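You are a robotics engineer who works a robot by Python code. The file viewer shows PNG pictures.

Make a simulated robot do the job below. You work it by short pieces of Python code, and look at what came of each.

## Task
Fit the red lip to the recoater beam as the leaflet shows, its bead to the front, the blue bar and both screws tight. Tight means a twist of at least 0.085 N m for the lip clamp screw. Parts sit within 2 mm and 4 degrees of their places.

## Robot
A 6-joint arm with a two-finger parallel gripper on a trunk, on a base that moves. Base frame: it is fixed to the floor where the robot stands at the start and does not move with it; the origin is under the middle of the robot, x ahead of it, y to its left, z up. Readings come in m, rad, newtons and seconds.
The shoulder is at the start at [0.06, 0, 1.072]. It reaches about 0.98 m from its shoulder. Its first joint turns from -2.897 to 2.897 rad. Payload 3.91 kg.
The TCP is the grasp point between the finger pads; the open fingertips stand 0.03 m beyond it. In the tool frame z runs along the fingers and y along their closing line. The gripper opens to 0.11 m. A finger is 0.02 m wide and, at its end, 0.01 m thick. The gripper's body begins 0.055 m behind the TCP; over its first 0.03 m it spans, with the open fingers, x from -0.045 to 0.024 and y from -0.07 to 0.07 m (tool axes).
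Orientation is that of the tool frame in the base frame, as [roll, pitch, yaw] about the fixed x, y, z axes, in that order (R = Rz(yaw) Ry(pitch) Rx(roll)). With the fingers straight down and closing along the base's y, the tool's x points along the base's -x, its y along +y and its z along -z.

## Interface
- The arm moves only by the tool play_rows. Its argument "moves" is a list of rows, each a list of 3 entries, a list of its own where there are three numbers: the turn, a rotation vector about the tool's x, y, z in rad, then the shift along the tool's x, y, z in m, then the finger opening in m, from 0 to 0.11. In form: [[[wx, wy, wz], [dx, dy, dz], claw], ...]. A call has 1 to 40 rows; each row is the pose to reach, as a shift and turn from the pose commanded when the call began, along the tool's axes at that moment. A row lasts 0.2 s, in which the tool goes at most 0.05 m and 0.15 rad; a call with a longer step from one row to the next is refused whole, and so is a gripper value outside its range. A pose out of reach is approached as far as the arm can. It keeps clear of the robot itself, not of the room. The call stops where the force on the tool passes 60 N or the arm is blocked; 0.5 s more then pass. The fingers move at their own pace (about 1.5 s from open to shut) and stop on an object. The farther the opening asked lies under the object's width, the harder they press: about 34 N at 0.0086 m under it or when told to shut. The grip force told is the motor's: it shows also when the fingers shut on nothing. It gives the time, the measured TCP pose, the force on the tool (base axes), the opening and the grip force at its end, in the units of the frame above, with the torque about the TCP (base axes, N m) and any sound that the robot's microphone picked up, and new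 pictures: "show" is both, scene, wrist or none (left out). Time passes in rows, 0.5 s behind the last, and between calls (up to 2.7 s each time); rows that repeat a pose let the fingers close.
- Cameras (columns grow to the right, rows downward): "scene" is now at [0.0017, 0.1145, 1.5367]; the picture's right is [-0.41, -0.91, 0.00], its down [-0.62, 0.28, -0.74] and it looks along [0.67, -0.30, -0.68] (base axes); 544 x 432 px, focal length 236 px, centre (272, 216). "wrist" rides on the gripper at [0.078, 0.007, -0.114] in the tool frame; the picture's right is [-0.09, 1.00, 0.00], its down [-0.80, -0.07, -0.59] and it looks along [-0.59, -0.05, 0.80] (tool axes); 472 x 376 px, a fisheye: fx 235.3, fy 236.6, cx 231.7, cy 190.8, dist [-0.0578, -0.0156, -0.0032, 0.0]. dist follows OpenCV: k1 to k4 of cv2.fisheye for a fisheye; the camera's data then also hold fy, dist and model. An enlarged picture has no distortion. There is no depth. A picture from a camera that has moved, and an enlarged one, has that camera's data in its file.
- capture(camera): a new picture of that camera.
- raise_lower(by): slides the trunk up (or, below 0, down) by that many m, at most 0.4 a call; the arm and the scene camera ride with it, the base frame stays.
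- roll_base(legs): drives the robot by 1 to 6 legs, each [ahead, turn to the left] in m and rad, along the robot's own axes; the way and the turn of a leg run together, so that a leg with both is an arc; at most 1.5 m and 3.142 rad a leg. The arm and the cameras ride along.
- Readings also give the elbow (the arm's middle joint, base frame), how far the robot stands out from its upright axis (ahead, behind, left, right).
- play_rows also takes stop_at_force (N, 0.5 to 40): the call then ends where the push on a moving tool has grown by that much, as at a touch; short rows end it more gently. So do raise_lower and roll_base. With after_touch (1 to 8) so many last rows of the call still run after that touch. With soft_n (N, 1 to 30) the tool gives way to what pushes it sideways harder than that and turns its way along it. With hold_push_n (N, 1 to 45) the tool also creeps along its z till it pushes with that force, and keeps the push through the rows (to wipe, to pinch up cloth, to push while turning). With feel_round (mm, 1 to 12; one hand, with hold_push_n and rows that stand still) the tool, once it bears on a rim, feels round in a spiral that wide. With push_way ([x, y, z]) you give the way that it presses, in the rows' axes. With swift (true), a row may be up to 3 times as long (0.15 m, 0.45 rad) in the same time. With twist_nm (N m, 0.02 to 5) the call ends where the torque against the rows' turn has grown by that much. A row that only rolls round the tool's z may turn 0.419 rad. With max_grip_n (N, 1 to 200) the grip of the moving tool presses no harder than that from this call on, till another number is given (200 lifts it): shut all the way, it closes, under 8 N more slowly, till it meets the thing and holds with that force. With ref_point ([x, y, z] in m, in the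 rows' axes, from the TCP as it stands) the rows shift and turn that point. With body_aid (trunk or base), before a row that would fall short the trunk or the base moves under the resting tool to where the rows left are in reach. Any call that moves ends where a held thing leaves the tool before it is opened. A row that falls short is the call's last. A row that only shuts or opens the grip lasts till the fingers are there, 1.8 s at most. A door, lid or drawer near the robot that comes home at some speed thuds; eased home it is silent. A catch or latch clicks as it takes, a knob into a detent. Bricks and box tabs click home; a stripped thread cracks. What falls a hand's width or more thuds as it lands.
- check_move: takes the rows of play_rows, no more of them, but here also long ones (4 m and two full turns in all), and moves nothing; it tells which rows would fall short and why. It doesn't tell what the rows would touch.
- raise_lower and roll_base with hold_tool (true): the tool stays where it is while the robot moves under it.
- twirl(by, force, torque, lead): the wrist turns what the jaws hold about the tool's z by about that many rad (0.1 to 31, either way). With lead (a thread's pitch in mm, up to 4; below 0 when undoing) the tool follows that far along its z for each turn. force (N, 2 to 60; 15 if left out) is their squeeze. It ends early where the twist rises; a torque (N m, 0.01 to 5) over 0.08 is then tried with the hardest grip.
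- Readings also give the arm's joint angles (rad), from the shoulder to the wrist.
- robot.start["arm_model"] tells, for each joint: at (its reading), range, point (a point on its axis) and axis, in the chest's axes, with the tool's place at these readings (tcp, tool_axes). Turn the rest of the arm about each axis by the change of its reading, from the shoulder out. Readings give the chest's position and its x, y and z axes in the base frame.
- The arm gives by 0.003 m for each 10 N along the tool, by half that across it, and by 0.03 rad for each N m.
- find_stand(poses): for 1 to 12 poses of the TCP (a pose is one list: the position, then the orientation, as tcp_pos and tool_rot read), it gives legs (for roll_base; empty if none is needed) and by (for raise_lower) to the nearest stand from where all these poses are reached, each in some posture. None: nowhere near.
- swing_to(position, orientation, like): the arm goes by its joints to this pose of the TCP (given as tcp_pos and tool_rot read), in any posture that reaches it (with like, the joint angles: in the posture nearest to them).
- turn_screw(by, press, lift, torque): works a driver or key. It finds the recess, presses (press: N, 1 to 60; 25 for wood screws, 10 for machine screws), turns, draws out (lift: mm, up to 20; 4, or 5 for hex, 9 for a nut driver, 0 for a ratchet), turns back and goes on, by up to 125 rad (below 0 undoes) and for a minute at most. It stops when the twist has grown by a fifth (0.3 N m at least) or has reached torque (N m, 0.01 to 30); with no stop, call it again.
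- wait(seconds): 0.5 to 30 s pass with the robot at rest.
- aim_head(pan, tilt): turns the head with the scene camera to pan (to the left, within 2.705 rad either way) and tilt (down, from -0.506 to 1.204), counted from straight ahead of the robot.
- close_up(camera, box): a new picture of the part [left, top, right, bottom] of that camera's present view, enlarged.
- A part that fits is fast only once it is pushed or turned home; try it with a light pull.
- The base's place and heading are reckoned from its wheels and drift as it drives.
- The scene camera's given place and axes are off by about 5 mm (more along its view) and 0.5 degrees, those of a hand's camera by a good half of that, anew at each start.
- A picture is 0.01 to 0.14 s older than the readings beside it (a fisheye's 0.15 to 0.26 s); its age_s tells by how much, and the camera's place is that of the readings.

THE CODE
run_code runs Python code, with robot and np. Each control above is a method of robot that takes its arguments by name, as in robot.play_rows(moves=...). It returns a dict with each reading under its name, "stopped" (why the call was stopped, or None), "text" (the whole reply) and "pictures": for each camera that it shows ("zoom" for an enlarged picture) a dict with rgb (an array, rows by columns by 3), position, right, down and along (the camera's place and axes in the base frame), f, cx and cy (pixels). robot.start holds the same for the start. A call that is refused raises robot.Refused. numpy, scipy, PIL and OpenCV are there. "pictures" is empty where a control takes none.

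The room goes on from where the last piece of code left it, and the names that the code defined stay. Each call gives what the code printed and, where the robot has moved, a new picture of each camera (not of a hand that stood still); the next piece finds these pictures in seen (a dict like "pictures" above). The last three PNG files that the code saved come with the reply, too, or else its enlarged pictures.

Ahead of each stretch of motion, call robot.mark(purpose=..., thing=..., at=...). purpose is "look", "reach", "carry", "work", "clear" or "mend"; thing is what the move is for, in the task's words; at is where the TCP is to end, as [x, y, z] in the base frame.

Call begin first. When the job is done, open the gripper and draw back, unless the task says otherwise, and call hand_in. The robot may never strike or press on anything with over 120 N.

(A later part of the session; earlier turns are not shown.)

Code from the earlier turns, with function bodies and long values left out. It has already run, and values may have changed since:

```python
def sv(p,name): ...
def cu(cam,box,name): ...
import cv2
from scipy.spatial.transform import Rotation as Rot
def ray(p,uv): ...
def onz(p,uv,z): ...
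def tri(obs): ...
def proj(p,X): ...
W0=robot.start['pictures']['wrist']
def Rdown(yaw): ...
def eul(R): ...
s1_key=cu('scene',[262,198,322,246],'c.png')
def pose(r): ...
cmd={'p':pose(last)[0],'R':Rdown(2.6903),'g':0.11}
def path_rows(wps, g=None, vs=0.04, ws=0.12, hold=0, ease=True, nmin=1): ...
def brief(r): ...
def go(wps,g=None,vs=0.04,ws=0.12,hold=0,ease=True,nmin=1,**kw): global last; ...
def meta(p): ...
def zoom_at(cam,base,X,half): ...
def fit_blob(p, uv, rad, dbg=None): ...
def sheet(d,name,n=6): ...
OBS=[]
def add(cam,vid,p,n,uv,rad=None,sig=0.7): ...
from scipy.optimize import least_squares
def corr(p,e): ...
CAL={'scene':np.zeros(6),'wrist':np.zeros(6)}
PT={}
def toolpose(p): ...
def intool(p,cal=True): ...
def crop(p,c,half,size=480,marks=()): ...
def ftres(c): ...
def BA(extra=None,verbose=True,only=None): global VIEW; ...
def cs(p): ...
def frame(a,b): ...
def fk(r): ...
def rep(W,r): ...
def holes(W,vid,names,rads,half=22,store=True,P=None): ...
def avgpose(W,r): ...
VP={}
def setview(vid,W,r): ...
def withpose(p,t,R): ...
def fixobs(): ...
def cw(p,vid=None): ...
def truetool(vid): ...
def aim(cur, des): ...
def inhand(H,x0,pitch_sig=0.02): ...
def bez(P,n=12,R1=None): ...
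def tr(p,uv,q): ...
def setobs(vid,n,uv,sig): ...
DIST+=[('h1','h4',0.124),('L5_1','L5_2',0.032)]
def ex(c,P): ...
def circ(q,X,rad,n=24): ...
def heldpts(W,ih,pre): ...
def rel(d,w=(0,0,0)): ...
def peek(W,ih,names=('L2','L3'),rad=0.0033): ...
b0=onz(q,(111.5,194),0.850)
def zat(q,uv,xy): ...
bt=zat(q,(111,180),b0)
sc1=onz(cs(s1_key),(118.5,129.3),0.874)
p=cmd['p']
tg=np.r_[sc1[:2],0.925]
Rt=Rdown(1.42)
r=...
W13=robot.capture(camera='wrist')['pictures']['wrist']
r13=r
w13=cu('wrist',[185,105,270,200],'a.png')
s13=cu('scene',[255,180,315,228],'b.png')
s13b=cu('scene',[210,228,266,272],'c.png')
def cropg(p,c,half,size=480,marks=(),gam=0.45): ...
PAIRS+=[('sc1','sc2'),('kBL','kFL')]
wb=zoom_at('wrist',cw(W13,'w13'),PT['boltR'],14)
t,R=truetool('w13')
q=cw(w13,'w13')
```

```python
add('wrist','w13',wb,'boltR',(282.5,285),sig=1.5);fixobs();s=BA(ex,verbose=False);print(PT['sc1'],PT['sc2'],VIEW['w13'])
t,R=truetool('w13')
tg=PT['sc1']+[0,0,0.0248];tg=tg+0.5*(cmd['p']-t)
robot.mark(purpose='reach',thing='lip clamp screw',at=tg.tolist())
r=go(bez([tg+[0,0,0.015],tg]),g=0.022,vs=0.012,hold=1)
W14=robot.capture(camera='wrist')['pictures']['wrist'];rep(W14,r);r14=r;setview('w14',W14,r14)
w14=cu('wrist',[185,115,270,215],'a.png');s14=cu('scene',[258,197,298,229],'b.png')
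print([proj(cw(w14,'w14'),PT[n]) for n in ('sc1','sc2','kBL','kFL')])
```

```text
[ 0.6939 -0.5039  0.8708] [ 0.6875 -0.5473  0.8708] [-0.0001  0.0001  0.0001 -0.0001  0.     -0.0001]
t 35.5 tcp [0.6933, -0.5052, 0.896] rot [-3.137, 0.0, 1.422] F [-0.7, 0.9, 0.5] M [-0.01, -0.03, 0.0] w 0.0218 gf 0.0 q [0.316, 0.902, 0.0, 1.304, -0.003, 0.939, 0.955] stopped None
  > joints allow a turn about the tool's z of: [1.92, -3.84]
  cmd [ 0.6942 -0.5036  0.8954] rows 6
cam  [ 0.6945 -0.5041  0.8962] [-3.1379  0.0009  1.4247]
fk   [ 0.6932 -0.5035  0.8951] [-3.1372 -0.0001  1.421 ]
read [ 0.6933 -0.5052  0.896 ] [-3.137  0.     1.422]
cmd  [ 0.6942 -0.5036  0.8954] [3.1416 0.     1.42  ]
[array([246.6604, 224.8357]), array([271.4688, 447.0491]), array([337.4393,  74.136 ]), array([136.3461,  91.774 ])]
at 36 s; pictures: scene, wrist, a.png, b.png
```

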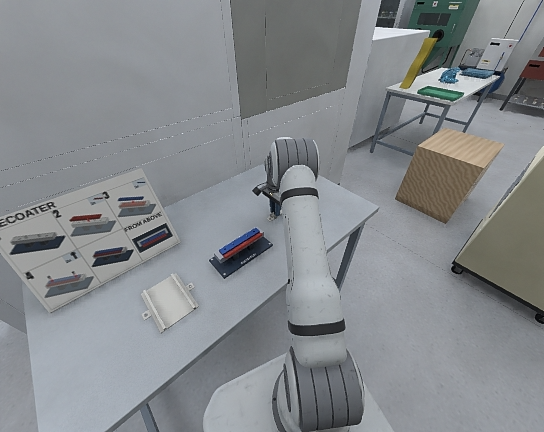

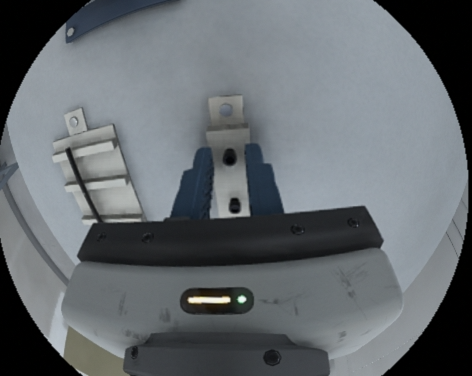

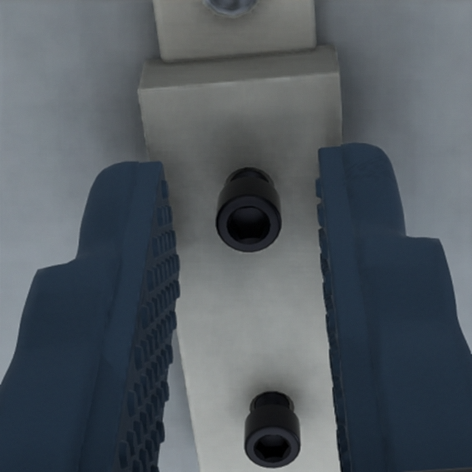

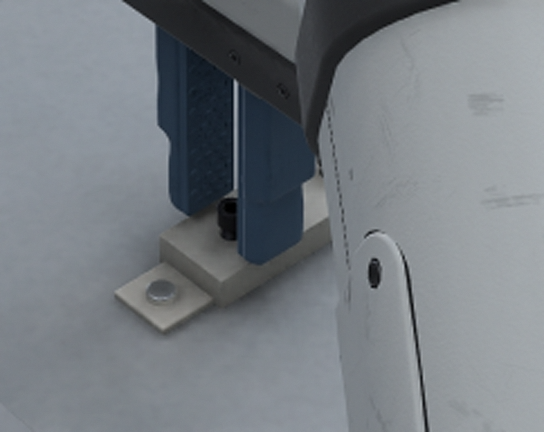

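```python
for n,uv in [('sc1',(248.5,223.5)),('sc2',(272.5,446.5)),('kBL',(339.5,71.5)),('kFL',(137.5,90))]: add('wrist','w14',w14,n,uv,sig=0.8)
DIST+=[('sc1','sc2',0.044)]
fixobs();s=BA(ex,verbose=False);print(PT['sc1'],PT['sc2'],PT['kBL'],VIEW['w14'],2*s.cost)
t,R=truetool('w14');print(t,eul(R),R.T@(PT['sc1']-t),np.linalg.norm(PT['kBL']-PT['kFL']))
q=cw(w14,'w14');qs=cs(s14)
tips=[proj(qs,t+R@np.array([x,y,0.03])) for x in(-.01,.01) for y in(-.0115,.0115)]
sheet([cropg(w14,proj(q,PT['sc1']),60,marks=circ(q,PT['sc1'],0.005,24)+circ(q,PT['sc1']-[0,0,0.006],0.005,24)),cropg(s14,(230,225),60,marks=tips+circ(qs,PT['sc1'],0.005,12))],'a.png',2)
```

```text
[ 0.694  -0.5039  0.8708] [ 0.6875 -0.5474  0.8708] [ 0.7115 -0.4884  0.8602] [-0.0001  0.0001  0.0002 -0.0001 -0.     -0.    ] 65.12601099197107
[ 0.6935 -0.5045  0.8958] [-3.1372967696600753, 0.00034870039672574293, 1.4225478536654068] [0.0007 0.0005 0.025 ] 0.029752562712024734
at 36 s; pictures: a.png
```

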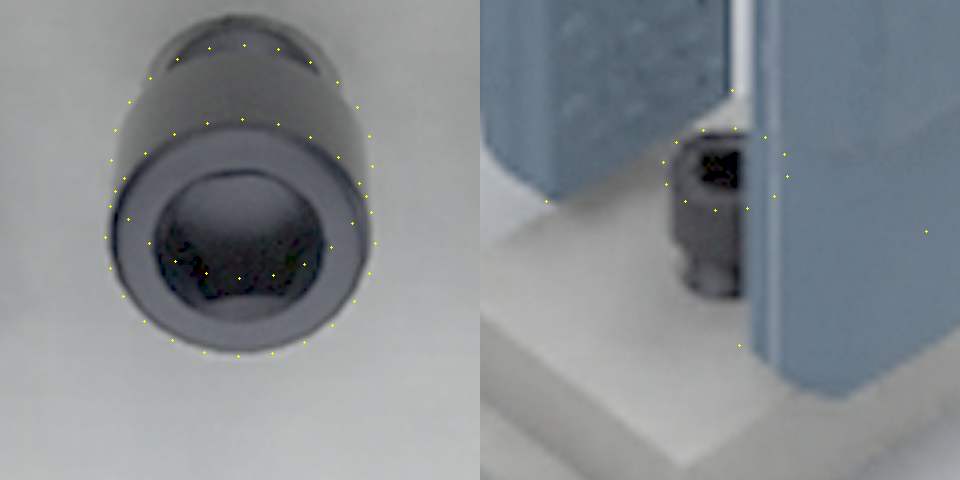

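```python
r=go([rel([0.0005,0.0004,0.0002])],g=0.0,max_grip_n=20,hold=1)
assert 0.007<r['gripper_width']<0.0115
hole1=PT['h1']+[0,0,0.012];hole4=PT['h4']+[0,0,0.012]
robot.mark(purpose='carry',thing='lip clamp screw',at=[hole1[0],hole1[1],0.958])
p=cmd['p'];tg=np.r_[hole1[:2],0.976];Rt=Rdown(1.42)
r=go([(p+[0,0,0.018],None)]+[(a+np.array([0,0,0.018])*(1-t)**5,b) for (a,b),t in zip(bez([p+[0,0,0.11],p+[0,0.02,0.14],tg+[0,-0.04,0.04],tg+[0,0,0.035],tg+[0,0,0.005]],n=20,R1=Rt),np.linspace(0,1,21)[1:])]+[(tg,Rt)],vs=0.03,hold=1)
W15=robot.capture(camera='wrist')['pictures']['wrist'];rep(W15,r);r15=r;setview('w15',W15,r15)
w15=cu('wrist',[160,50,300,200],'a.png');w15z=cu('wrist',[208,132,250,174],'c.png');s15=cu('scene',[208,232,252,267],'b.png')
print([proj(cw(w15,'w15'),PT[n]) for n in ('boltL','boltBL','cFL','cBL','p2t')])
```

```text
t 36.9 tcp [0.6941, -0.5035, 0.8944] rot [-3.137, 0.0, 1.422] F [0.1, -0.3, -0.3] M [0.01, 0.01, -0.01] w 0.009 gf 22.0 q [0.314, 0.902, 0.0, 1.304, -0.003, 0.937, 0.956] stopped None
  > joints allow a turn about the tool's z of: [1.92, -3.84]
  cmd [ 0.6947 -0.5031  0.8952] rows 2
t 40.5 tcp [0.6679, -0.208, 0.9759] rot [-3.136, 0.001, 1.422] F [-0.1, 0.7, -0.3] M [-0.04, -0.01, 0.0] w 0.009 gf 21.5 q [-0.11, 0.407, 0.0, 1.976, -0.003, 0.763, 1.381] stopped None
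  > joints allow a turn about the tool's z of: [1.571, -4.363]
  cmd [ 0.6678 -0.2065  0.976 ] rows 17
cam  [ 0.6674 -0.2068  0.9749] [-3.136   0.0017  1.4247]
fk   [ 0.6676 -0.2063  0.9757] [-3.1366  0.0011  1.4214]
read [ 0.6679 -0.208   0.9759] [-3.136  0.001  1.422]
cmd  [ 0.6678 -0.2065  0.976 ] [3.1416 0.     1.42  ]
[array([111.2113, 150.8844]), array([349.763 , 127.1941]), array([172.4563, 200.8619]), array([312.1789, 187.6075]), array([246.3318, 418.3381])]
at 40 s; pictures: scene, wrist, a.png, c.png, b.png
```

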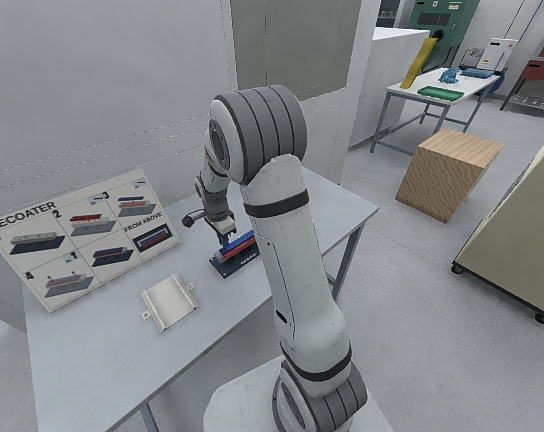

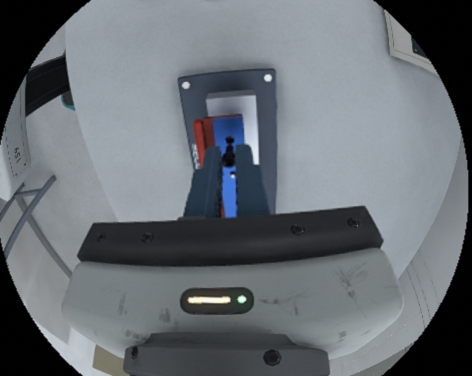

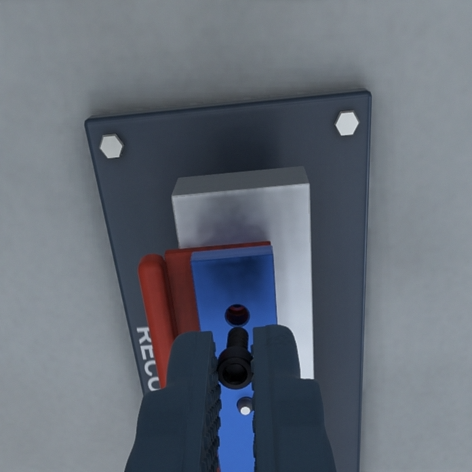

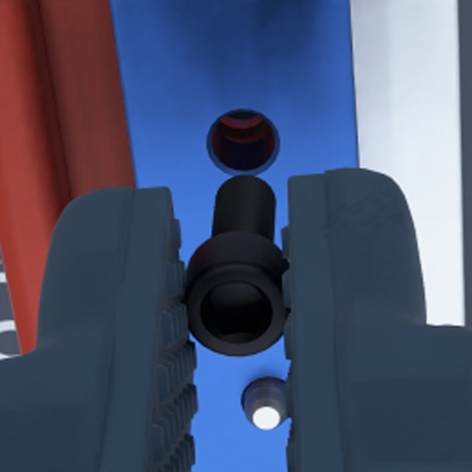

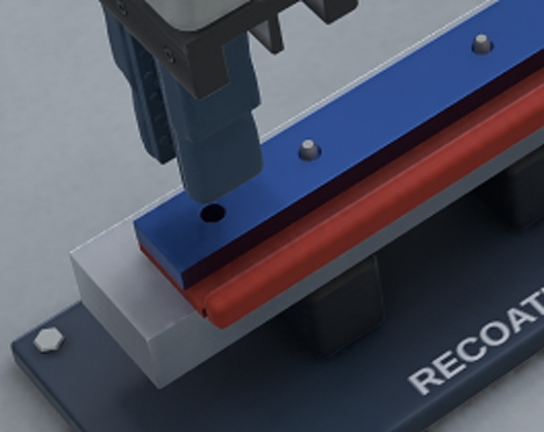

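```python
for n,uv in [('boltL',(111,147)),('boltBL',(347,123.7)),('cFL',(171.5,196)),('cBL',(309.5,183))]: add('wrist','w15',w15,n,uv,sig=0.8)
add('wrist','w15',w15z,'p2t',(266,417.5),sig=1)
add('wrist','w15',w15z,'B1',(243,142.5),sig=1);add('scene','s15',s15,'B1',(212.5,213),sig=1);add('scene','s13',s13b,'B1',(146.5,208.5),sig=1)
add('scene','s15',s15,'p2t',(307.5,142.5),sig=1);add('scene','s15',s15,'p3t',(481,37),sig=1)
fixobs();s=BA(ex,verbose=False);print(PT['B1'],PT['h1'],VIEW['w15'],2*s.cost)
t,R=truetool('w15');print(t,eul(R),R.T@(PT['B1']-t),R.T@(PT['h1']-t))
q=intool(w15z)
hd=onz(q,(237,311),0.0245);print('head',hd)
for z in (0.044,0.045,0.046,0.047): print('tip',onz(q,(246,204),z))
def screwmarks(q,hd,tx,ty,L=0.022):
    a=np.array([tx,ty,1.]);a/=np.linalg.norm(a);e1=np.cross([0,1,0],a);e1/=np.linalg.norm(e1);e2=np.cross(a,e1);m=[]
    for d,rad in [(0,0.0045),(0.0005,0.005),(0.006,0.005),(L-0.0006,0.003)]:
        m+=[proj(q,hd+a*d+rad*(np.cos(k)*e1+np.sin(k)*e2)) for k in np.linspace(0,2*np.pi,24,endpoint=False)]
    return m
sheet([cropg(w15z,(240,240),135,size=700),cropg(w15z,(240,240),135,size=700,marks=screwmarks(q,hd,0,0.04))],'a.png',2)
```

```text
[ 0.6682 -0.2068  0.9208] [ 0.6679 -0.2064  0.9098] [ 0.0004  0.0016 -0.0011 -0.0009  0.0003  0.0002] 98.84166810258716
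[ 0.6679 -0.2079  0.9773] [-3.136515877143027, 0.002249667574672154, 1.4227075807348866] [0.0012 0.0004 0.0566] [0.0017 0.0001 0.0675]
head [-0.0006 -0.0001  0.0245]
tip [0.0003 0.0007 0.044 ]
tip [-0.0002  0.0006  0.045 ]
tip [-0.0007  0.0006  0.046 ]
tip [-0.0011  0.0005  0.047 ]
at 40 s; pictures: a.png
```

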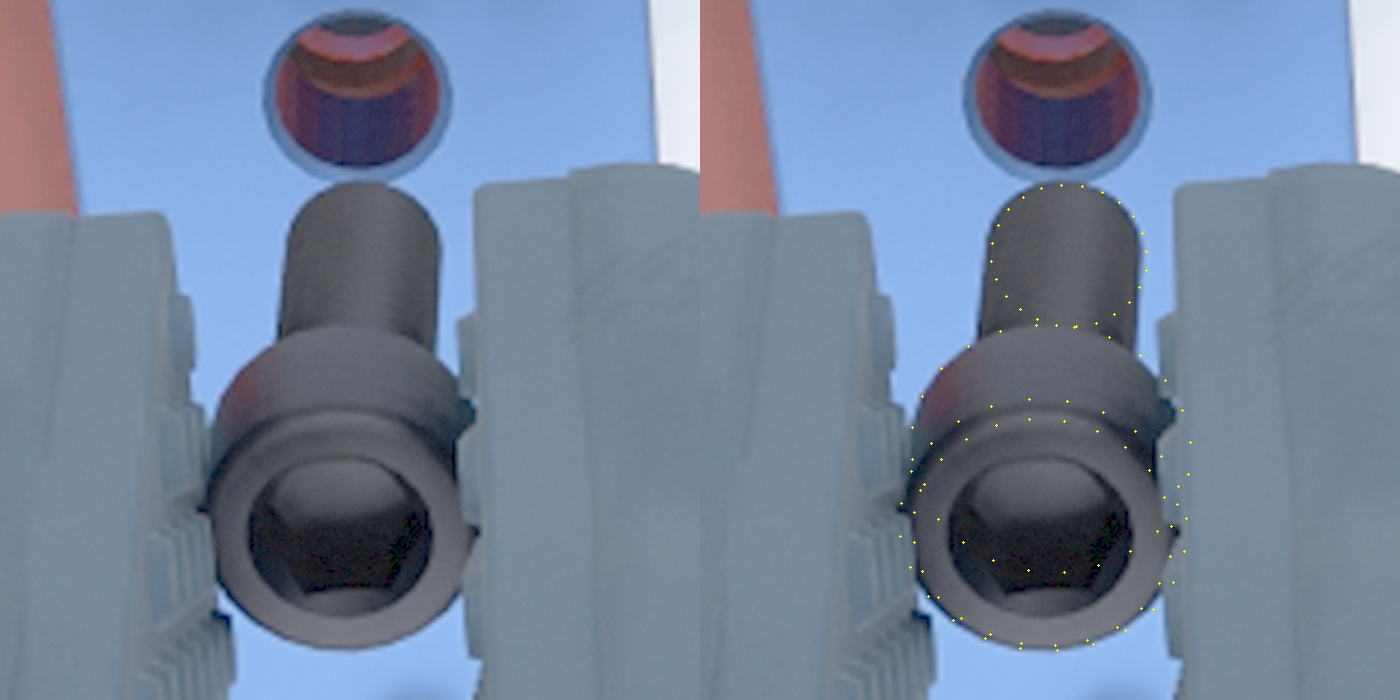

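```python
def corr(p,e):
    C=np.array([p['right'],p['down'],p['along']]).T; U,_,Vt=np.linalg.svd(C); C=U@Vt
    q=dict(p); q['position']=np.array(p['position'])+C@e[:3]; C=C@Rot.from_rotvec(e[3:6]).as_matrix()
    q['right'],q['down'],q['along']=C.T
    if len(e)>6:
        q['f']=p['f']*(1+e[6])
        if 'fy' in p: q['fy']=p['fy']*(1+e[6])
    return q
def e7(v): return np.r_[v,0] if len(v)==6 else v
def BA(extra=None,verbose=True,only=None,fs=0.005):
    names=sorted({o[3] for o in OBS}); names=[n for n in names if len({o[1] for o in OBS if o[3]==n})>1]
    views=sorted({o[1] for o in OBS}); ob=[o for o in OBS if o[3] in names]
    X0=[PT[n] if n in PT else tri([(o[2],o[4]) for o in ob if o[3]==n])[0] for n in names]; nv=len(views)
    def un(x): return {'scene':x[:7],'wrist':x[7:14]},dict(zip(views,np.c_[x[14:14+6*nv].reshape(-1,6),np.zeros(nv)])),dict(zip(names,x[14+6*nv:].reshape(-1,3)))
    def f(x):
        c,v,P=un(x); res=[]; cache={}
        for cam,vid,p,n,uv,s in ob:
            k=(vid,p['f'],p['cx'],p['cy'])
            if k not in cache: cache[k]=corr(p,c[cam]+v[vid])
            res+=list((proj(cache[k],P[n])-uv)/s)
        res+=list(x[:7]/np.r_[.004,.004,.007,[.007]*3,fs])+list(x[7:14]/np.r_[.0025,.0025,.004,[.004]*3,fs])
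        for vid in views: res+=list(v[vid][:6]/np.r_[[.0006]*3,[.001]*3])
        if extra: res+=list(extra(c,P))
        return np.array(res)
    s=least_squares(f,np.r_[np.zeros(14+6*nv),np.ravel(X0)],x_scale=1e-3,ftol=1e-4)
    c,v,P=un(s.x); cov=np.linalg.inv(s.jac.T@s.jac); sc,_,sP=un(np.sqrt(np.diag(cov)))
    CAL.update(c);PT.update(P); global VIEW; VIEW=v
    if verbose:
        print('cost',2*s.cost,'dof',len(s.fun)-len(s.x),'max',np.abs(s.fun).max())
        for k in c: print(k,c[k],'+-',sc[k])
        for k in v: print(k,v[k])
        for n in names:
            if only is None or n in only: print(n,P[n],'+-',sP[n])
        for i,o in enumerate(ob):
            if np.abs(s.fun[2*i:2*i+2]).max()>1.5: print('res',o[1],o[3],s.fun[2*i:2*i+2])
    return s
def truetool(vid): return toolpose(corr(withpose(W0,*VP[vid]),VIEW.get(vid,np.zeros(7))))
s=BA(ex,only=['B1','h1','h4','p2t','sc1','sc2','bh1','rh1','kBL'])
t,R=truetool('w15');print(t,eul(R),R.T@(PT['B1']-t),R.T@(PT['h1']-t))
q=intool(w15z)
hd=onz(q,(237,311),0.0245);print('head',hd)
for z in (0.045,0.046,0.047): print('tip',onz(q,(246,204),z))
```

```text
cost 84.47466998105594 dof 167 max 2.816134338025216
scene [-0.      0.0016 -0.0058  0.0036 -0.0052  0.0022  0.0006] +- [0.002  0.0023 0.0026 0.0025 0.0022 0.002  0.0036]
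wrist [ 0.0014  0.0002 -0.0003  0.0007  0.0005  0.0015  0.0018] +- [0.0003 0.0003 0.0006 0.0017 0.0016 0.0014 0.003 ]
s1 [ 0.     -0.0001 -0.0002  0.0001  0.      0.0003  0.    ]
s13 [ 0.0001  0.0001 -0.      0.0001  0.     -0.0003  0.    ]
s15 [-0.      0.0001  0.     -0.0003 -0.0001  0.      0.    ]
s5 [-0.     -0.0001  0.0001  0.0002 -0.      0.      0.    ]
w1 [ 0.0007 -0.0003  0.0005  0.0001  0.0003  0.0005  0.    ]
w10 [-0.      0.0004 -0.0004  0.     -0.0001 -0.0001  0.    ]
w13 [-0.     -0.0001 -0.      0.      0.     -0.0001  0.    ]
w14 [-0.0001 -0.      0.0003  0.     -0.     -0.      0.    ]
w15 [ 0.0004  0.0017 -0.0014 -0.0007  0.0002  0.0002  0.    ]
w2 [ 0.0003 -0.0003 -0.0001  0.0001 -0.0001  0.0007  0.    ]
w3 [-0.0013 -0.     -0.0007 -0.0001 -0.0008 -0.0004  0.    ]
w4 [ 0.0001  0.0002  0.0002  0.      0.0004 -0.0004  0.    ]
w5 [-0.0008 -0.0004  0.0011 -0.0002 -0.0001 -0.0003  0.    ]
w6 [ 0.0011 -0.0002  0.0001  0.      0.0004  0.0002  0.    ]
w9 [ 0.     -0.0005  0.0007  0.0005  0.     -0.      0.    ]
B1 [ 0.6682 -0.2068  0.9209] +- [0.0003 0.0004 0.0007]
bh1 [0.6669 0.0767 0.8688] +- [0.0004 0.0003 0.0005]
h1 [ 0.6679 -0.2063  0.9099] +- [0.0003 0.0003 0.0005]
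h4 [ 0.6494 -0.3291  0.9098] +- [0.0003 0.0003 0.0005]
kBL [ 0.7115 -0.4883  0.8599] +- [0.0004 0.0006 0.0009]
p2t [ 0.6631 -0.238   0.9253] +- [0.0003 0.0003 0.0005]
rh1 [0.7514 0.0639 0.8649] +- [0.0004 0.0004 0.0005]
sc1 [ 0.694  -0.5039  0.8704] +- [0.0004 0.0006 0.0008]
sc2 [ 0.6875 -0.5474  0.8705] +- [0.0004 0.0007 0.0008]
res w5 cBL [-1.5868  0.4062]
res w15 p2t [-0.1596  1.6857]
[ 0.6679 -0.2078  0.9776] [-3.1364603860401754, 0.0020272385679256377, 1.4226808328999037] [0.0012 0.0004 0.0568] [0.0016 0.0001 0.0678]
head [-0.0006 -0.0002  0.0245]
tip [-0.0002  0.0006  0.045 ]
tip [-0.0006  0.0006  0.046 ]
tip [-0.0011  0.0005  0.047 ]
at 40 s; pictures: none, as the robot has not moved
```

```python
r=go([rel([0.0016,-0.0002,0.0085])],vs=0.004,hold=1)
W16=robot.capture(camera='wrist')['pictures']['wrist'];rep(W16,r);r16=r;setview('w16',W16,r16)
w16=cu('wrist',[160,50,300,200],'a.png');w16z=cu('wrist',[208,132,250,174],'c.png');s16=cu('scene',[208,232,252,267],'b.png')
print([proj(cw(w16,'w16'),PT[n]) for n in ('boltL','boltBL','cFL','cBL','p2t')],[proj(cw(w16z,'w16'),PT[n]) for n in ('B1','p2t')])
```

```text
t 41.7 tcp [0.6691, -0.2074, 0.9684] rot [-3.137, 0.001, 1.422] F [0.1, -0.7, 1.0] M [-0.03, -0.02, -0.02] w 0.009 gf 22.6 q [-0.113, 0.419, 0.0, 1.983, -0.003, 0.742, 1.384] stopped None
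  > joints allow a turn about the tool's z of: [1.571, -4.363]
  cmd [ 0.6678 -0.2049  0.9675] rows 6
cam  [ 0.668  -0.2058  0.9681] [-3.1389  0.0029  1.4241]
fk   [ 0.6679 -0.205   0.9682] [-3.1387  0.0014  1.4214]
read [ 0.6691 -0.2074  0.9684] [-3.137  0.001  1.422]
cmd  [ 0.6678 -0.2049  0.9675] [3.1416 0.     1.42  ]
[array([105.9129, 158.262 ]), array([349.9859, 134.0754]), array([168.1198, 211.3127]), array([311.8148, 197.7233]), array([244.6846, 431.9588])] [array([240.905 , 197.6109]), array([264.8485, 479.5791])]
at 42 s; pictures: scene, wrist, a.png, c.png, b.png
```

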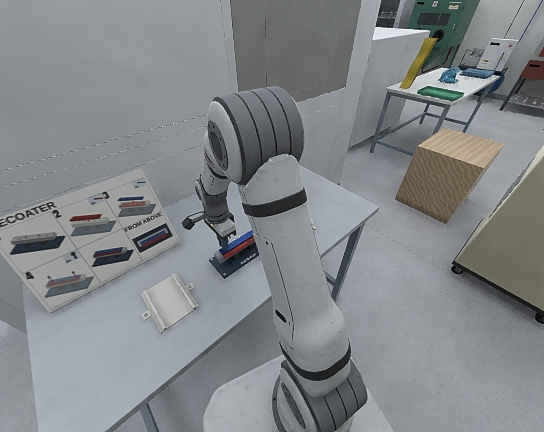

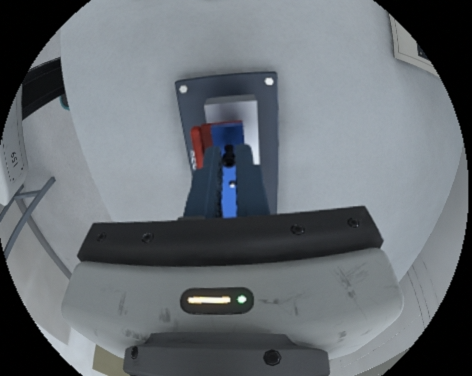

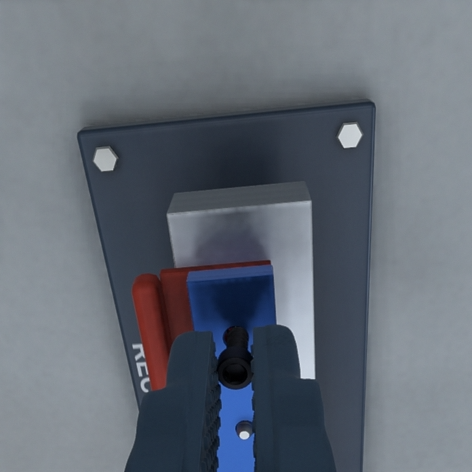

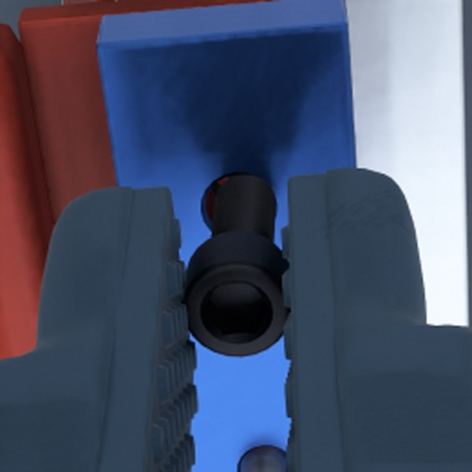

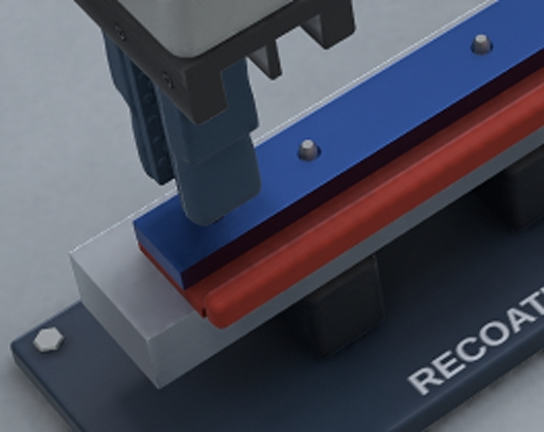

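```python
w16y=cu('wrist',[208,132,250,174],'c.png');q=intool(w16y)
Hh=onz(q,(238.5,205.5),0.0468);print(Hh)
sheet([cropg(w16z,(240,220),70,marks=circ(q,Hh,0.0039)),cropg(w16y,(240,220),70,marks=circ(q,Hh,0.0039))],'a.png',2)
```

```text
[-0.0011 -0.0002  0.0468]
at 42 s; pictures: c.png, a.png
```

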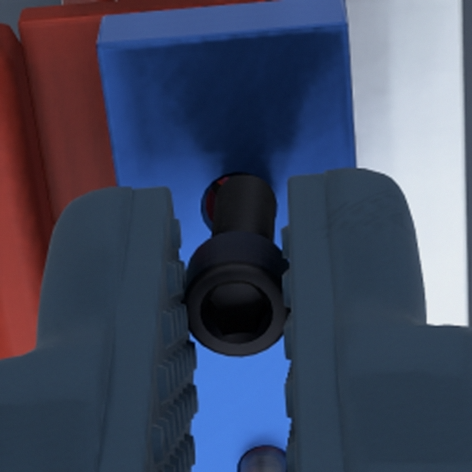

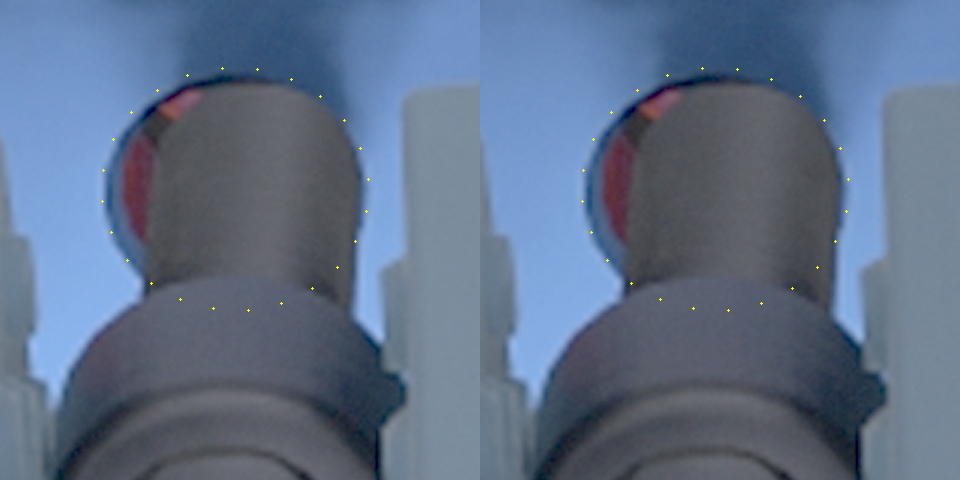

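```python
r=go([rel([-0.0006,-0.0007,0.0003]),rel([-0.0007,-0.0004,0.0160])],vs=0.0015,stop_at_force=6,hold=2)
W17=robot.capture(camera='wrist')['pictures']['wrist'];rep(W17,r);r17=r;setview('w17',W17,r17)
w17=cu('wrist',[160,60,300,210],'a.png');w17z=cu('wrist',[208,132,250,174],'c.png');s17=cu('scene',[208,232,252,267],'b.png')
sheet([cropg(w17z,(240,270),110)],'c.png',1)
print([proj(cw(w17,'w17'),PT[n]) for n in ('boltL','boltBL','cFL','cBL','p2t')],[proj(cw(w17z,'w17'),PT[n]) for n in ('B1',)])
```

```text
t 44.9 tcp [0.6674, -0.2063, 0.9563] rot [-3.137, 0.001, 1.422] F [0.2, -0.2, 0.8] M [0.02, -0.01, -0.03] w 0.0089 gf 18.7 q [-0.113, 0.44, 0.0, 1.99, -0.003, 0.714, 1.382] stopped stopped in row 14: the force on the tool changed by as much as was asked; the commanded pose now lies on the row's line, as far along as the tool got
  > joints allow a turn about the tool's z of: [1.571, -4.363]
  > stopped in row 14: the force on the tool changed by as much as was asked; the commanded pose now lies on the row's line, as far along as the tool got
  cmd [ 0.6674 -0.2063  0.9563] rows 16
cam  [ 0.6667 -0.2057  0.9572] [-3.1367  0.0006  1.4252]
fk   [ 0.6681 -0.2049  0.9563] [-3.1388  0.0015  1.4235]
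read [ 0.6674 -0.2063  0.9563] [-3.137  0.001  1.422]
cmd  [ 0.6674 -0.2063  0.9563] [3.1416 0.     1.42  ]
[array([ 98.268 , 128.1123]), array([363.2794, 102.399 ]), array([165.6566, 188.3742]), array([323.3608, 173.8589]), array([248.6698, 426.7104])] [array([252.0889, 254.4507])]
at 45 s; pictures: scene, wrist, a.png, b.png, c.png
```

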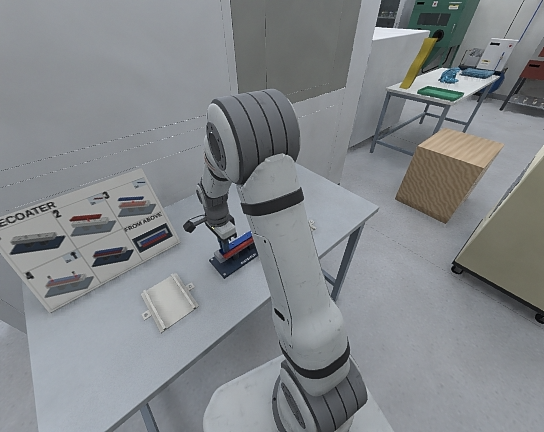

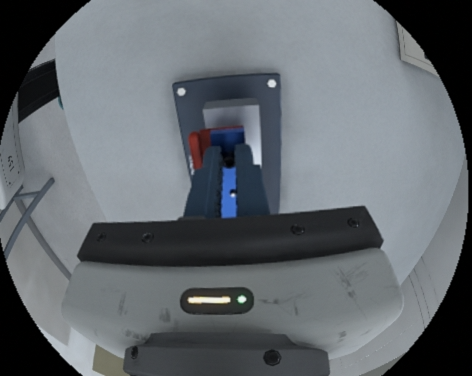

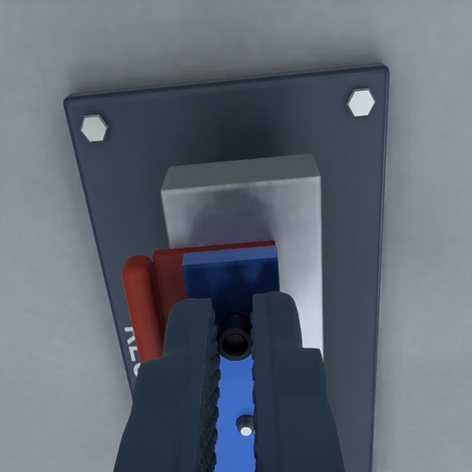

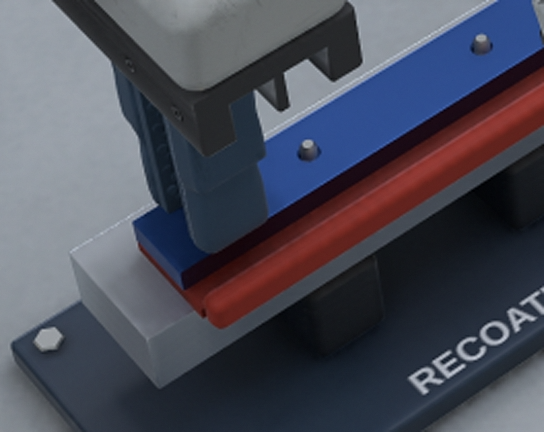

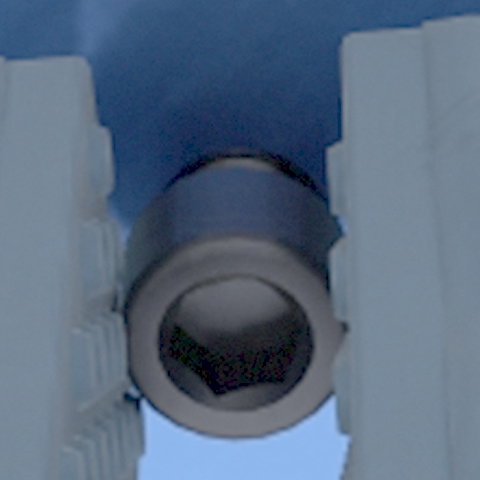

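```python
for n,uv in [('boltL',(94.3,128)),('boltBL',(361.5,103)),('cFL',(160.5,190.5)),('cBL',(320.5,176))]: add('wrist','w17',w17,n,uv,sig=0.8)
add('wrist','w17',w17,'p2t',(246,431),sig=0.8)
for n,uv in [('boltL',(105,159)),('boltBL',(350,135.5)),('cFL',(166.5,213)),('cBL',(312,200)),('p2t',(244.5,435))]: add('wrist','w16',w16,n,uv,sig=0.8)
fixobs();s=BA(ex,only=['B1','h1','h4','p2t','sc1','sc2','bh1','rh1','kBL'])
t,R=truetool('w17');print(t,eul(R),R.T@(PT['B1']-t),R.T@(PT['h1']-t))
q=intool(w17z)
for z in (0.0235,0.0245,0.0255): print(onz(q,(238,317),z))
```

```text
cost 98.84749160251475 dof 187 max 3.3255814337501053
scene [ 0.0001  0.0006 -0.0058  0.0028 -0.0053  0.0016  0.0004] +- [0.002  0.0023 0.0026 0.0025 0.0022 0.0019 0.0036]
wrist [ 0.0014  0.0003 -0.0004  0.001   0.0005  0.0011  0.0021] +- [0.0003 0.0003 0.0006 0.0017 0.0016 0.0014 0.0029]
s1 [ 0.     -0.0001 -0.0002  0.0001 -0.      0.0002  0.    ]
s13 [ 0.0001  0.0001  0.      0.0001  0.     -0.0003  0.    ]
s15 [-0.      0.0001  0.     -0.0003 -0.0001  0.      0.    ]
s5 [-0.     -0.0001  0.0001  0.0002 -0.      0.      0.    ]
w1 [ 0.0007 -0.0002  0.0004  0.      0.0003  0.0005  0.    ]
w10 [-0.0002  0.0005 -0.0005  0.     -0.0001 -0.0001  0.    ]
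w13 [-0.     -0.     -0.0001 -0.      0.     -0.0001  0.    ]
w14 [-0.0001  0.      0.0003  0.     -0.     -0.      0.    ]
w15 [ 0.0003  0.002  -0.0017 -0.0007  0.0002  0.0002  0.    ]
w16 [-0.0001 -0.0005  0.0003  0.0002  0.     -0.0001  0.    ]
w17 [ 0.0006 -0.0007  0.0009 -0.      0.0003  0.      0.    ]
w2 [ 0.0003 -0.0003 -0.0001  0.0001 -0.0001  0.0007  0.    ]
w3 [-0.0013 -0.     -0.0007 -0.0001 -0.0008 -0.0004  0.    ]
w4 [ 0.0001  0.0002  0.0002 -0.      0.0004 -0.0004  0.    ]
w5 [-0.001  -0.0002  0.0008 -0.0002 -0.0003 -0.0002  0.    ]
w6 [ 0.001   0.0001 -0.0001  0.0001  0.0003  0.0001  0.    ]
w9 [ 0.     -0.0004  0.0007  0.0005  0.     -0.      0.    ]
B1 [ 0.668  -0.2068  0.9214] +- [0.0003 0.0004 0.0007]
bh1 [0.6669 0.0767 0.8688] +- [0.0004 0.0003 0.0005]
h1 [ 0.6677 -0.2063  0.9103] +- [0.0003 0.0003 0.0005]
h4 [ 0.6493 -0.3291  0.9103] +- [0.0003 0.0003 0.0005]
kBL [ 0.7115 -0.4883  0.8601] +- [0.0004 0.0006 0.0009]
p2t [ 0.663  -0.238   0.9259] +- [0.0002 0.0003 0.0005]
rh1 [0.7514 0.0639 0.8649] +- [0.0004 0.0004 0.0005]
sc1 [ 0.694  -0.5039  0.8706] +- [0.0004 0.0006 0.0008]
sc2 [ 0.6875 -0.5474  0.8706] +- [0.0004 0.0007 0.0008]
res w5 cBL [-1.5074  0.5247]
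res w15 p2t [-0.0659  1.9794]
[ 0.668  -0.2059  0.9555] [-3.1377076119188803, 0.0010916406346190843, 1.4236935140454139] [-0.0008  0.0003  0.0341] [-0.0004 -0.      0.0452]
[-0.0006 -0.0001  0.0235]
[-0.0012 -0.0001  0.0245]
[-0.0018 -0.0002  0.0255]
at 45 s; pictures: none, as the robot has not moved
```

```python
w17b=cu('wrist',[160,60,300,210],'a.png')
def shift(p1,p2,uv,h=14):
    g=lambda p:cv2.cvtColor(np.asarray(p['rgb']).astype(np.uint8),cv2.COLOR_RGB2GRAY)
    pt,st,err=cv2.calcOpticalFlowPyrLK(g(p1),g(p2),np.array([[uv]],np.float32),None,winSize=(2*h+1,2*h+1));return pt[0,0]-uv
for uv in [(94,128),(361,103),(160,190),(320,176),(183,265),(279,257)]: print(shift(w17,w17b,uv))
print(meta(w17),meta(w17b))
```

```text
[ 0.009  -0.0028]
[-0.0032  0.0036]
[-0.1582 -0.2072]
[ 0.1448 -0.2099]
[-0.0619  0.0433]
[-0.2086  0.0002]
{'position': array([ 0.6857, -0.1296,  1.0713]), 'right': array([ 0.9723, -0.2339, -0.0049]), 'down': array([-0.1851, -0.7819,  0.5954]), 'along': array([-0.143 , -0.578 , -0.8034]), 'f': 630.4, 'cx': 241.7, 'cy': 418.6, 'age_s': 0.237} {'position': array([ 0.6857, -0.1296,  1.0713]), 'right': array([ 0.9723, -0.2339, -0.0049]), 'down': array([-0.1851, -0.7819,  0.5954]), 'along': array([-0.143 , -0.578 , -0.8034]), 'f': 630.4, 'cx': 241.7, 'cy': 418.6, 'age_s': 0.237}
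at 45 s; pictures: a.png
```

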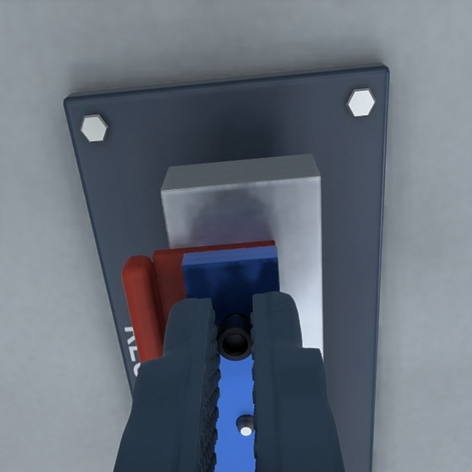

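```python
robot.mark(purpose='work',thing='lip clamp screw',at=[0.6677,-0.2063,0.9545])
r=robot.twirl(by=9.4,force=15,lead=1.0);last=r;brief(r)
W18=robot.capture(camera='wrist')['pictures']['wrist'];rep(W18,r);r18=r;setview('w18',W18,r18)
w18=cu('wrist',[160,60,300,210],'a.png');w18z=cu('wrist',[208,132,250,174],'c.png');s18=cu('scene',[208,232,252,267],'b.png')
sheet([cropg(w18z,(240,270),110)],'c.png',1)
print([proj(cw(w18,'w18'),PT[n]) for n in ('boltL','boltBL','cFL','cBL','p2t')],[proj(cw(w18z,'w18'),PT[n]) for n in ('B1',)])
```

```text
t 67.4 tcp [0.6681, -0.2069, 0.9552] rot [-3.135, -0.003, 1.435] F [-0.1, 0.4, -0.3] M [0.0, -0.05, 0.01] w 0.0166 gf 0.1 q [-0.11, 0.447, 0.0, 1.988, 0.003, 0.714, 1.361] stopped None
  > mean force: [-0.59, 0.17, 0.49]
  > fingers rolled: 9.407
  > strokes: 4
cam  [ 0.6688 -0.2064  0.9544] [-3.1347 -0.0029  1.4395]
fk   [ 0.6681 -0.2056  0.9535] [-3.1347 -0.0035  1.4369]
read [ 0.6681 -0.2069  0.9552] [-3.135 -0.003  1.435]
cmd  [ 0.6674 -0.2063  0.9563] [3.1416 0.     1.42  ]
[array([ 94.6593, 127.2899]), array([362.7489, 105.756 ]), array([160.9463, 189.524 ]), array([321.3486, 177.3715]), array([242.8074, 432.0684])] [array([238.5105, 265.4852])]
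at 67 s; pictures: scene, wrist, a.png, b.png, c.png
```

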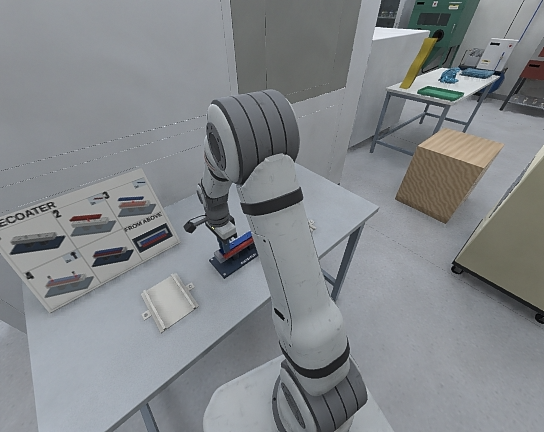

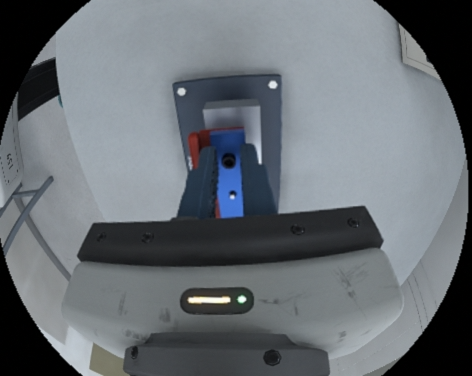

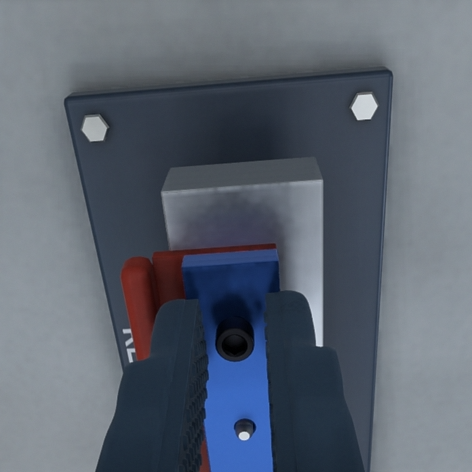

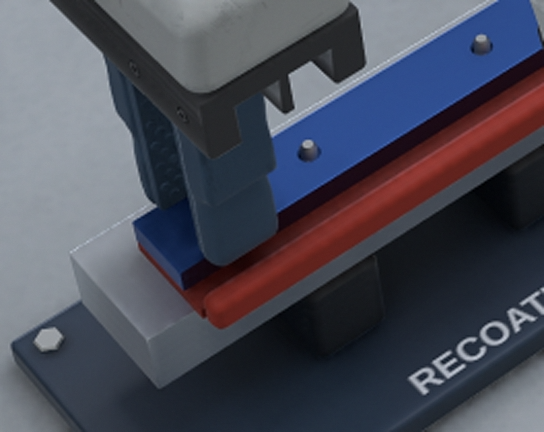

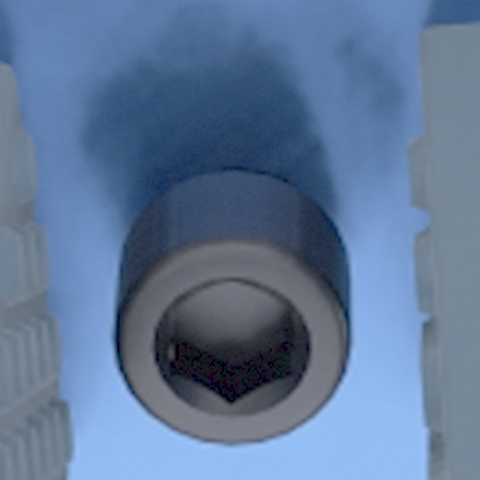

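```python
def pnp(vid,obs):
    def f(v):
        res=[]
        for p,n,uv in obs: res+=list((proj(corr(withpose(p,*VP[vid]),CAL['wrist']+e7(v)),PT[n])-uv)/0.8)
        return np.r_[res,v/np.r_[[.001]*3,[.001]*3]]
    s=least_squares(f,np.zeros(6),x_scale=1e-3);VIEW[vid]=e7(s.x);print('pnp',s.x,2*s.cost);return truetool(vid)
t,R=pnp('w18',[(w18,n,uv) for n,uv in [('boltL',(95,128.3)),('boltBL',(365,106.5)),('cFL',(160.5,191.5)),('cBL',(323,179)),('p2t',(245,435.5))]])
print(t,R.T@(PT['h1']+[0,0,0.018]-t))
def c2uv(c,half,px,size=480): return np.array(c)+(np.array(px)-size/2)*half/(size/2)
print('now',zat(cw(w18z,'w18'),c2uv((240,270),110,(232,346)),PT['h1']),'before',zat(cw(w17z,'w17'),c2uv((240,270),110,(236,342)),PT['h1']))
```

```text
pnp [-0.0003 -0.0009  0.0012  0.     -0.0003  0.0002] 6.563569194932037
[ 0.668  -0.2063  0.953 ] [-0.0001 -0.0002  0.0247]
now [ 0.6677 -0.2063  0.9306] before [ 0.6678 -0.2063  0.9323]
at 67 s; pictures: none, as the robot has not moved
```

```python
cmd.update(p=np.array([0.6678,-0.2058,0.9545]),R=Rdown(1.43),g=0.017)
r=go([rel([0,-0.0001,-0.0022])])
r=robot.twirl(by=24,force=20,torque=0.14,lead=1.0);last=r;brief(r)
W19=robot.capture(camera='wrist')['pictures']['wrist'];rep(W19,r);r19=r;setview('w19',W19,r19)
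w19=cu('wrist',[130,50,330,220],'a.png');w19z=cu('wrist',[208,132,250,174],'c.png');s19=cu('scene',[208,232,252,267],'b.png')
sheet([cropg(w19z,(240,270),110)],'c.png',1)
print([proj(cw(w19,'w19'),PT[n]) for n in ('boltL','boltBL','cFL','cBL','p2t')],[proj(cw(w19z,'w19'),PT[n]) for n in ('B1',)])
```

```text
t 68.0 tcp [0.6686, -0.2061, 0.9562] rot [-3.135, -0.003, 1.435] F [-0.5, 0.4, -0.8] M [-0.02, 0.02, 0.01] w 0.0166 gf 0.0 q [-0.11, 0.442, 0.0, 1.986, 0.003, 0.721, 1.361] stopped None
  > joints allow a turn about the tool's z of: [1.571, -4.363]
  cmd [ 0.6677 -0.2058  0.9567] rows 1
t 130.2 tcp [0.6671, -0.2068, 0.9536] rot [-3.141, 0.0, -1.424] F [1.0, -0.1, 0.8] M [0.03, 0.0, 0.0] w 0.0164 gf 0.0 q [-0.112, 0.443, 0.0, 1.993, -0.002, 0.703, -2.056] stopped the twist at the wrist rose to the torque asked for
  > mean force: [-0.03, 0.02, 0.64]
  > fingers rolled: 18.239
  > strokes: 11
  > stopped: the twist at the wrist rose to the torque asked for
cam  [ 0.6672 -0.2064  0.9544] [ 3.1408  0.0007 -1.4224]
fk   [ 0.6686 -0.2055  0.954 ] [-3.14   -0.0023 -1.4235]
read [ 0.6671 -0.2068  0.9536] [-3.141  0.    -1.424]
cmd  [ 0.6677 -0.2058  0.9567] [3.1416 0.     1.43  ]
[array([293.8637, 331.7601]), array([148.7091, 305.2182]), array([255.4592, 367.2121]), array([169.0859, 352.5103]), array([254.9374, 232.6621])] [array([234.0899, 257.6545])]
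at 130 s; pictures: scene, wrist, a.png, b.png, c.png
```

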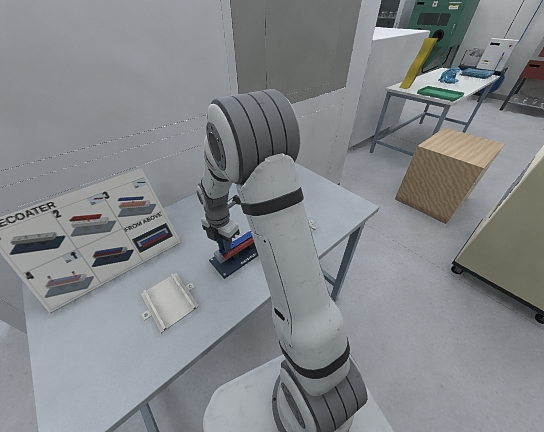

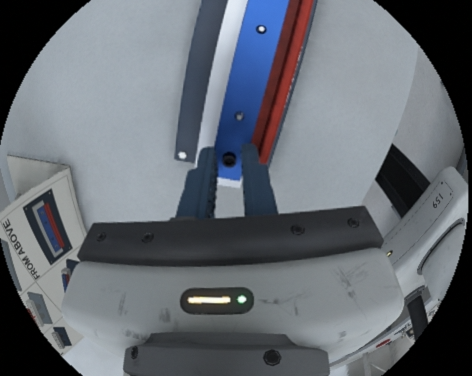

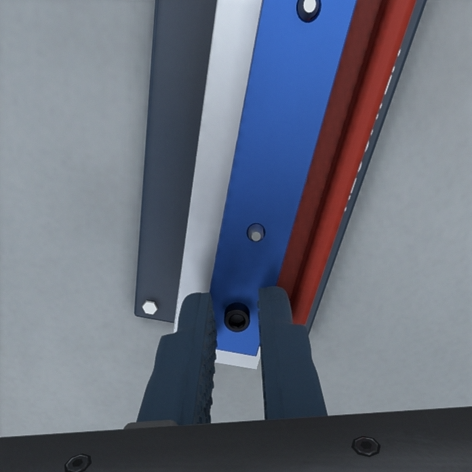

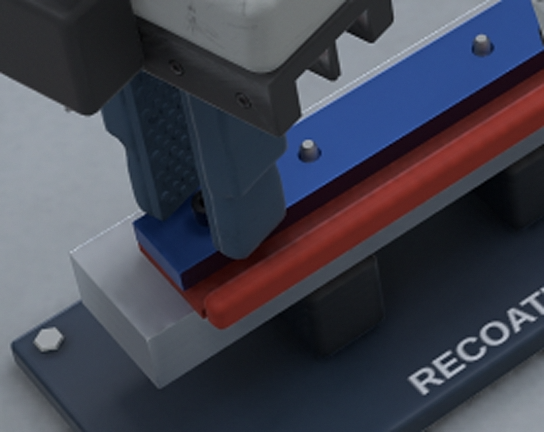

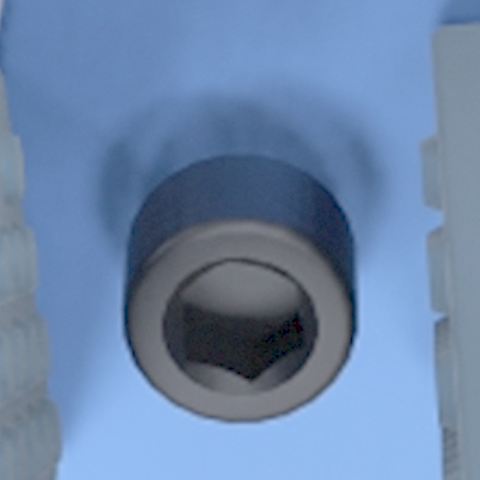

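```python
T=[];Z={}
for n,rad in [('p2t',.0015),('p3t',.0015),('boltBL',.004),('cFL',0.0)]:
    p=zoom_at('wrist',cw(W19,'w19'),PT[n],15);q=cw(p,'w19');Z[n]=(p,proj(q,PT[n]),p['f']*0.04)
    T.append(cropg(p,Z[n][1],Z[n][2],marks=circ(q,PT[n],rad,8),gam=0.8))
sheet(T,'a.png',2)
```

```text
at 130 s; pictures: a.png
```

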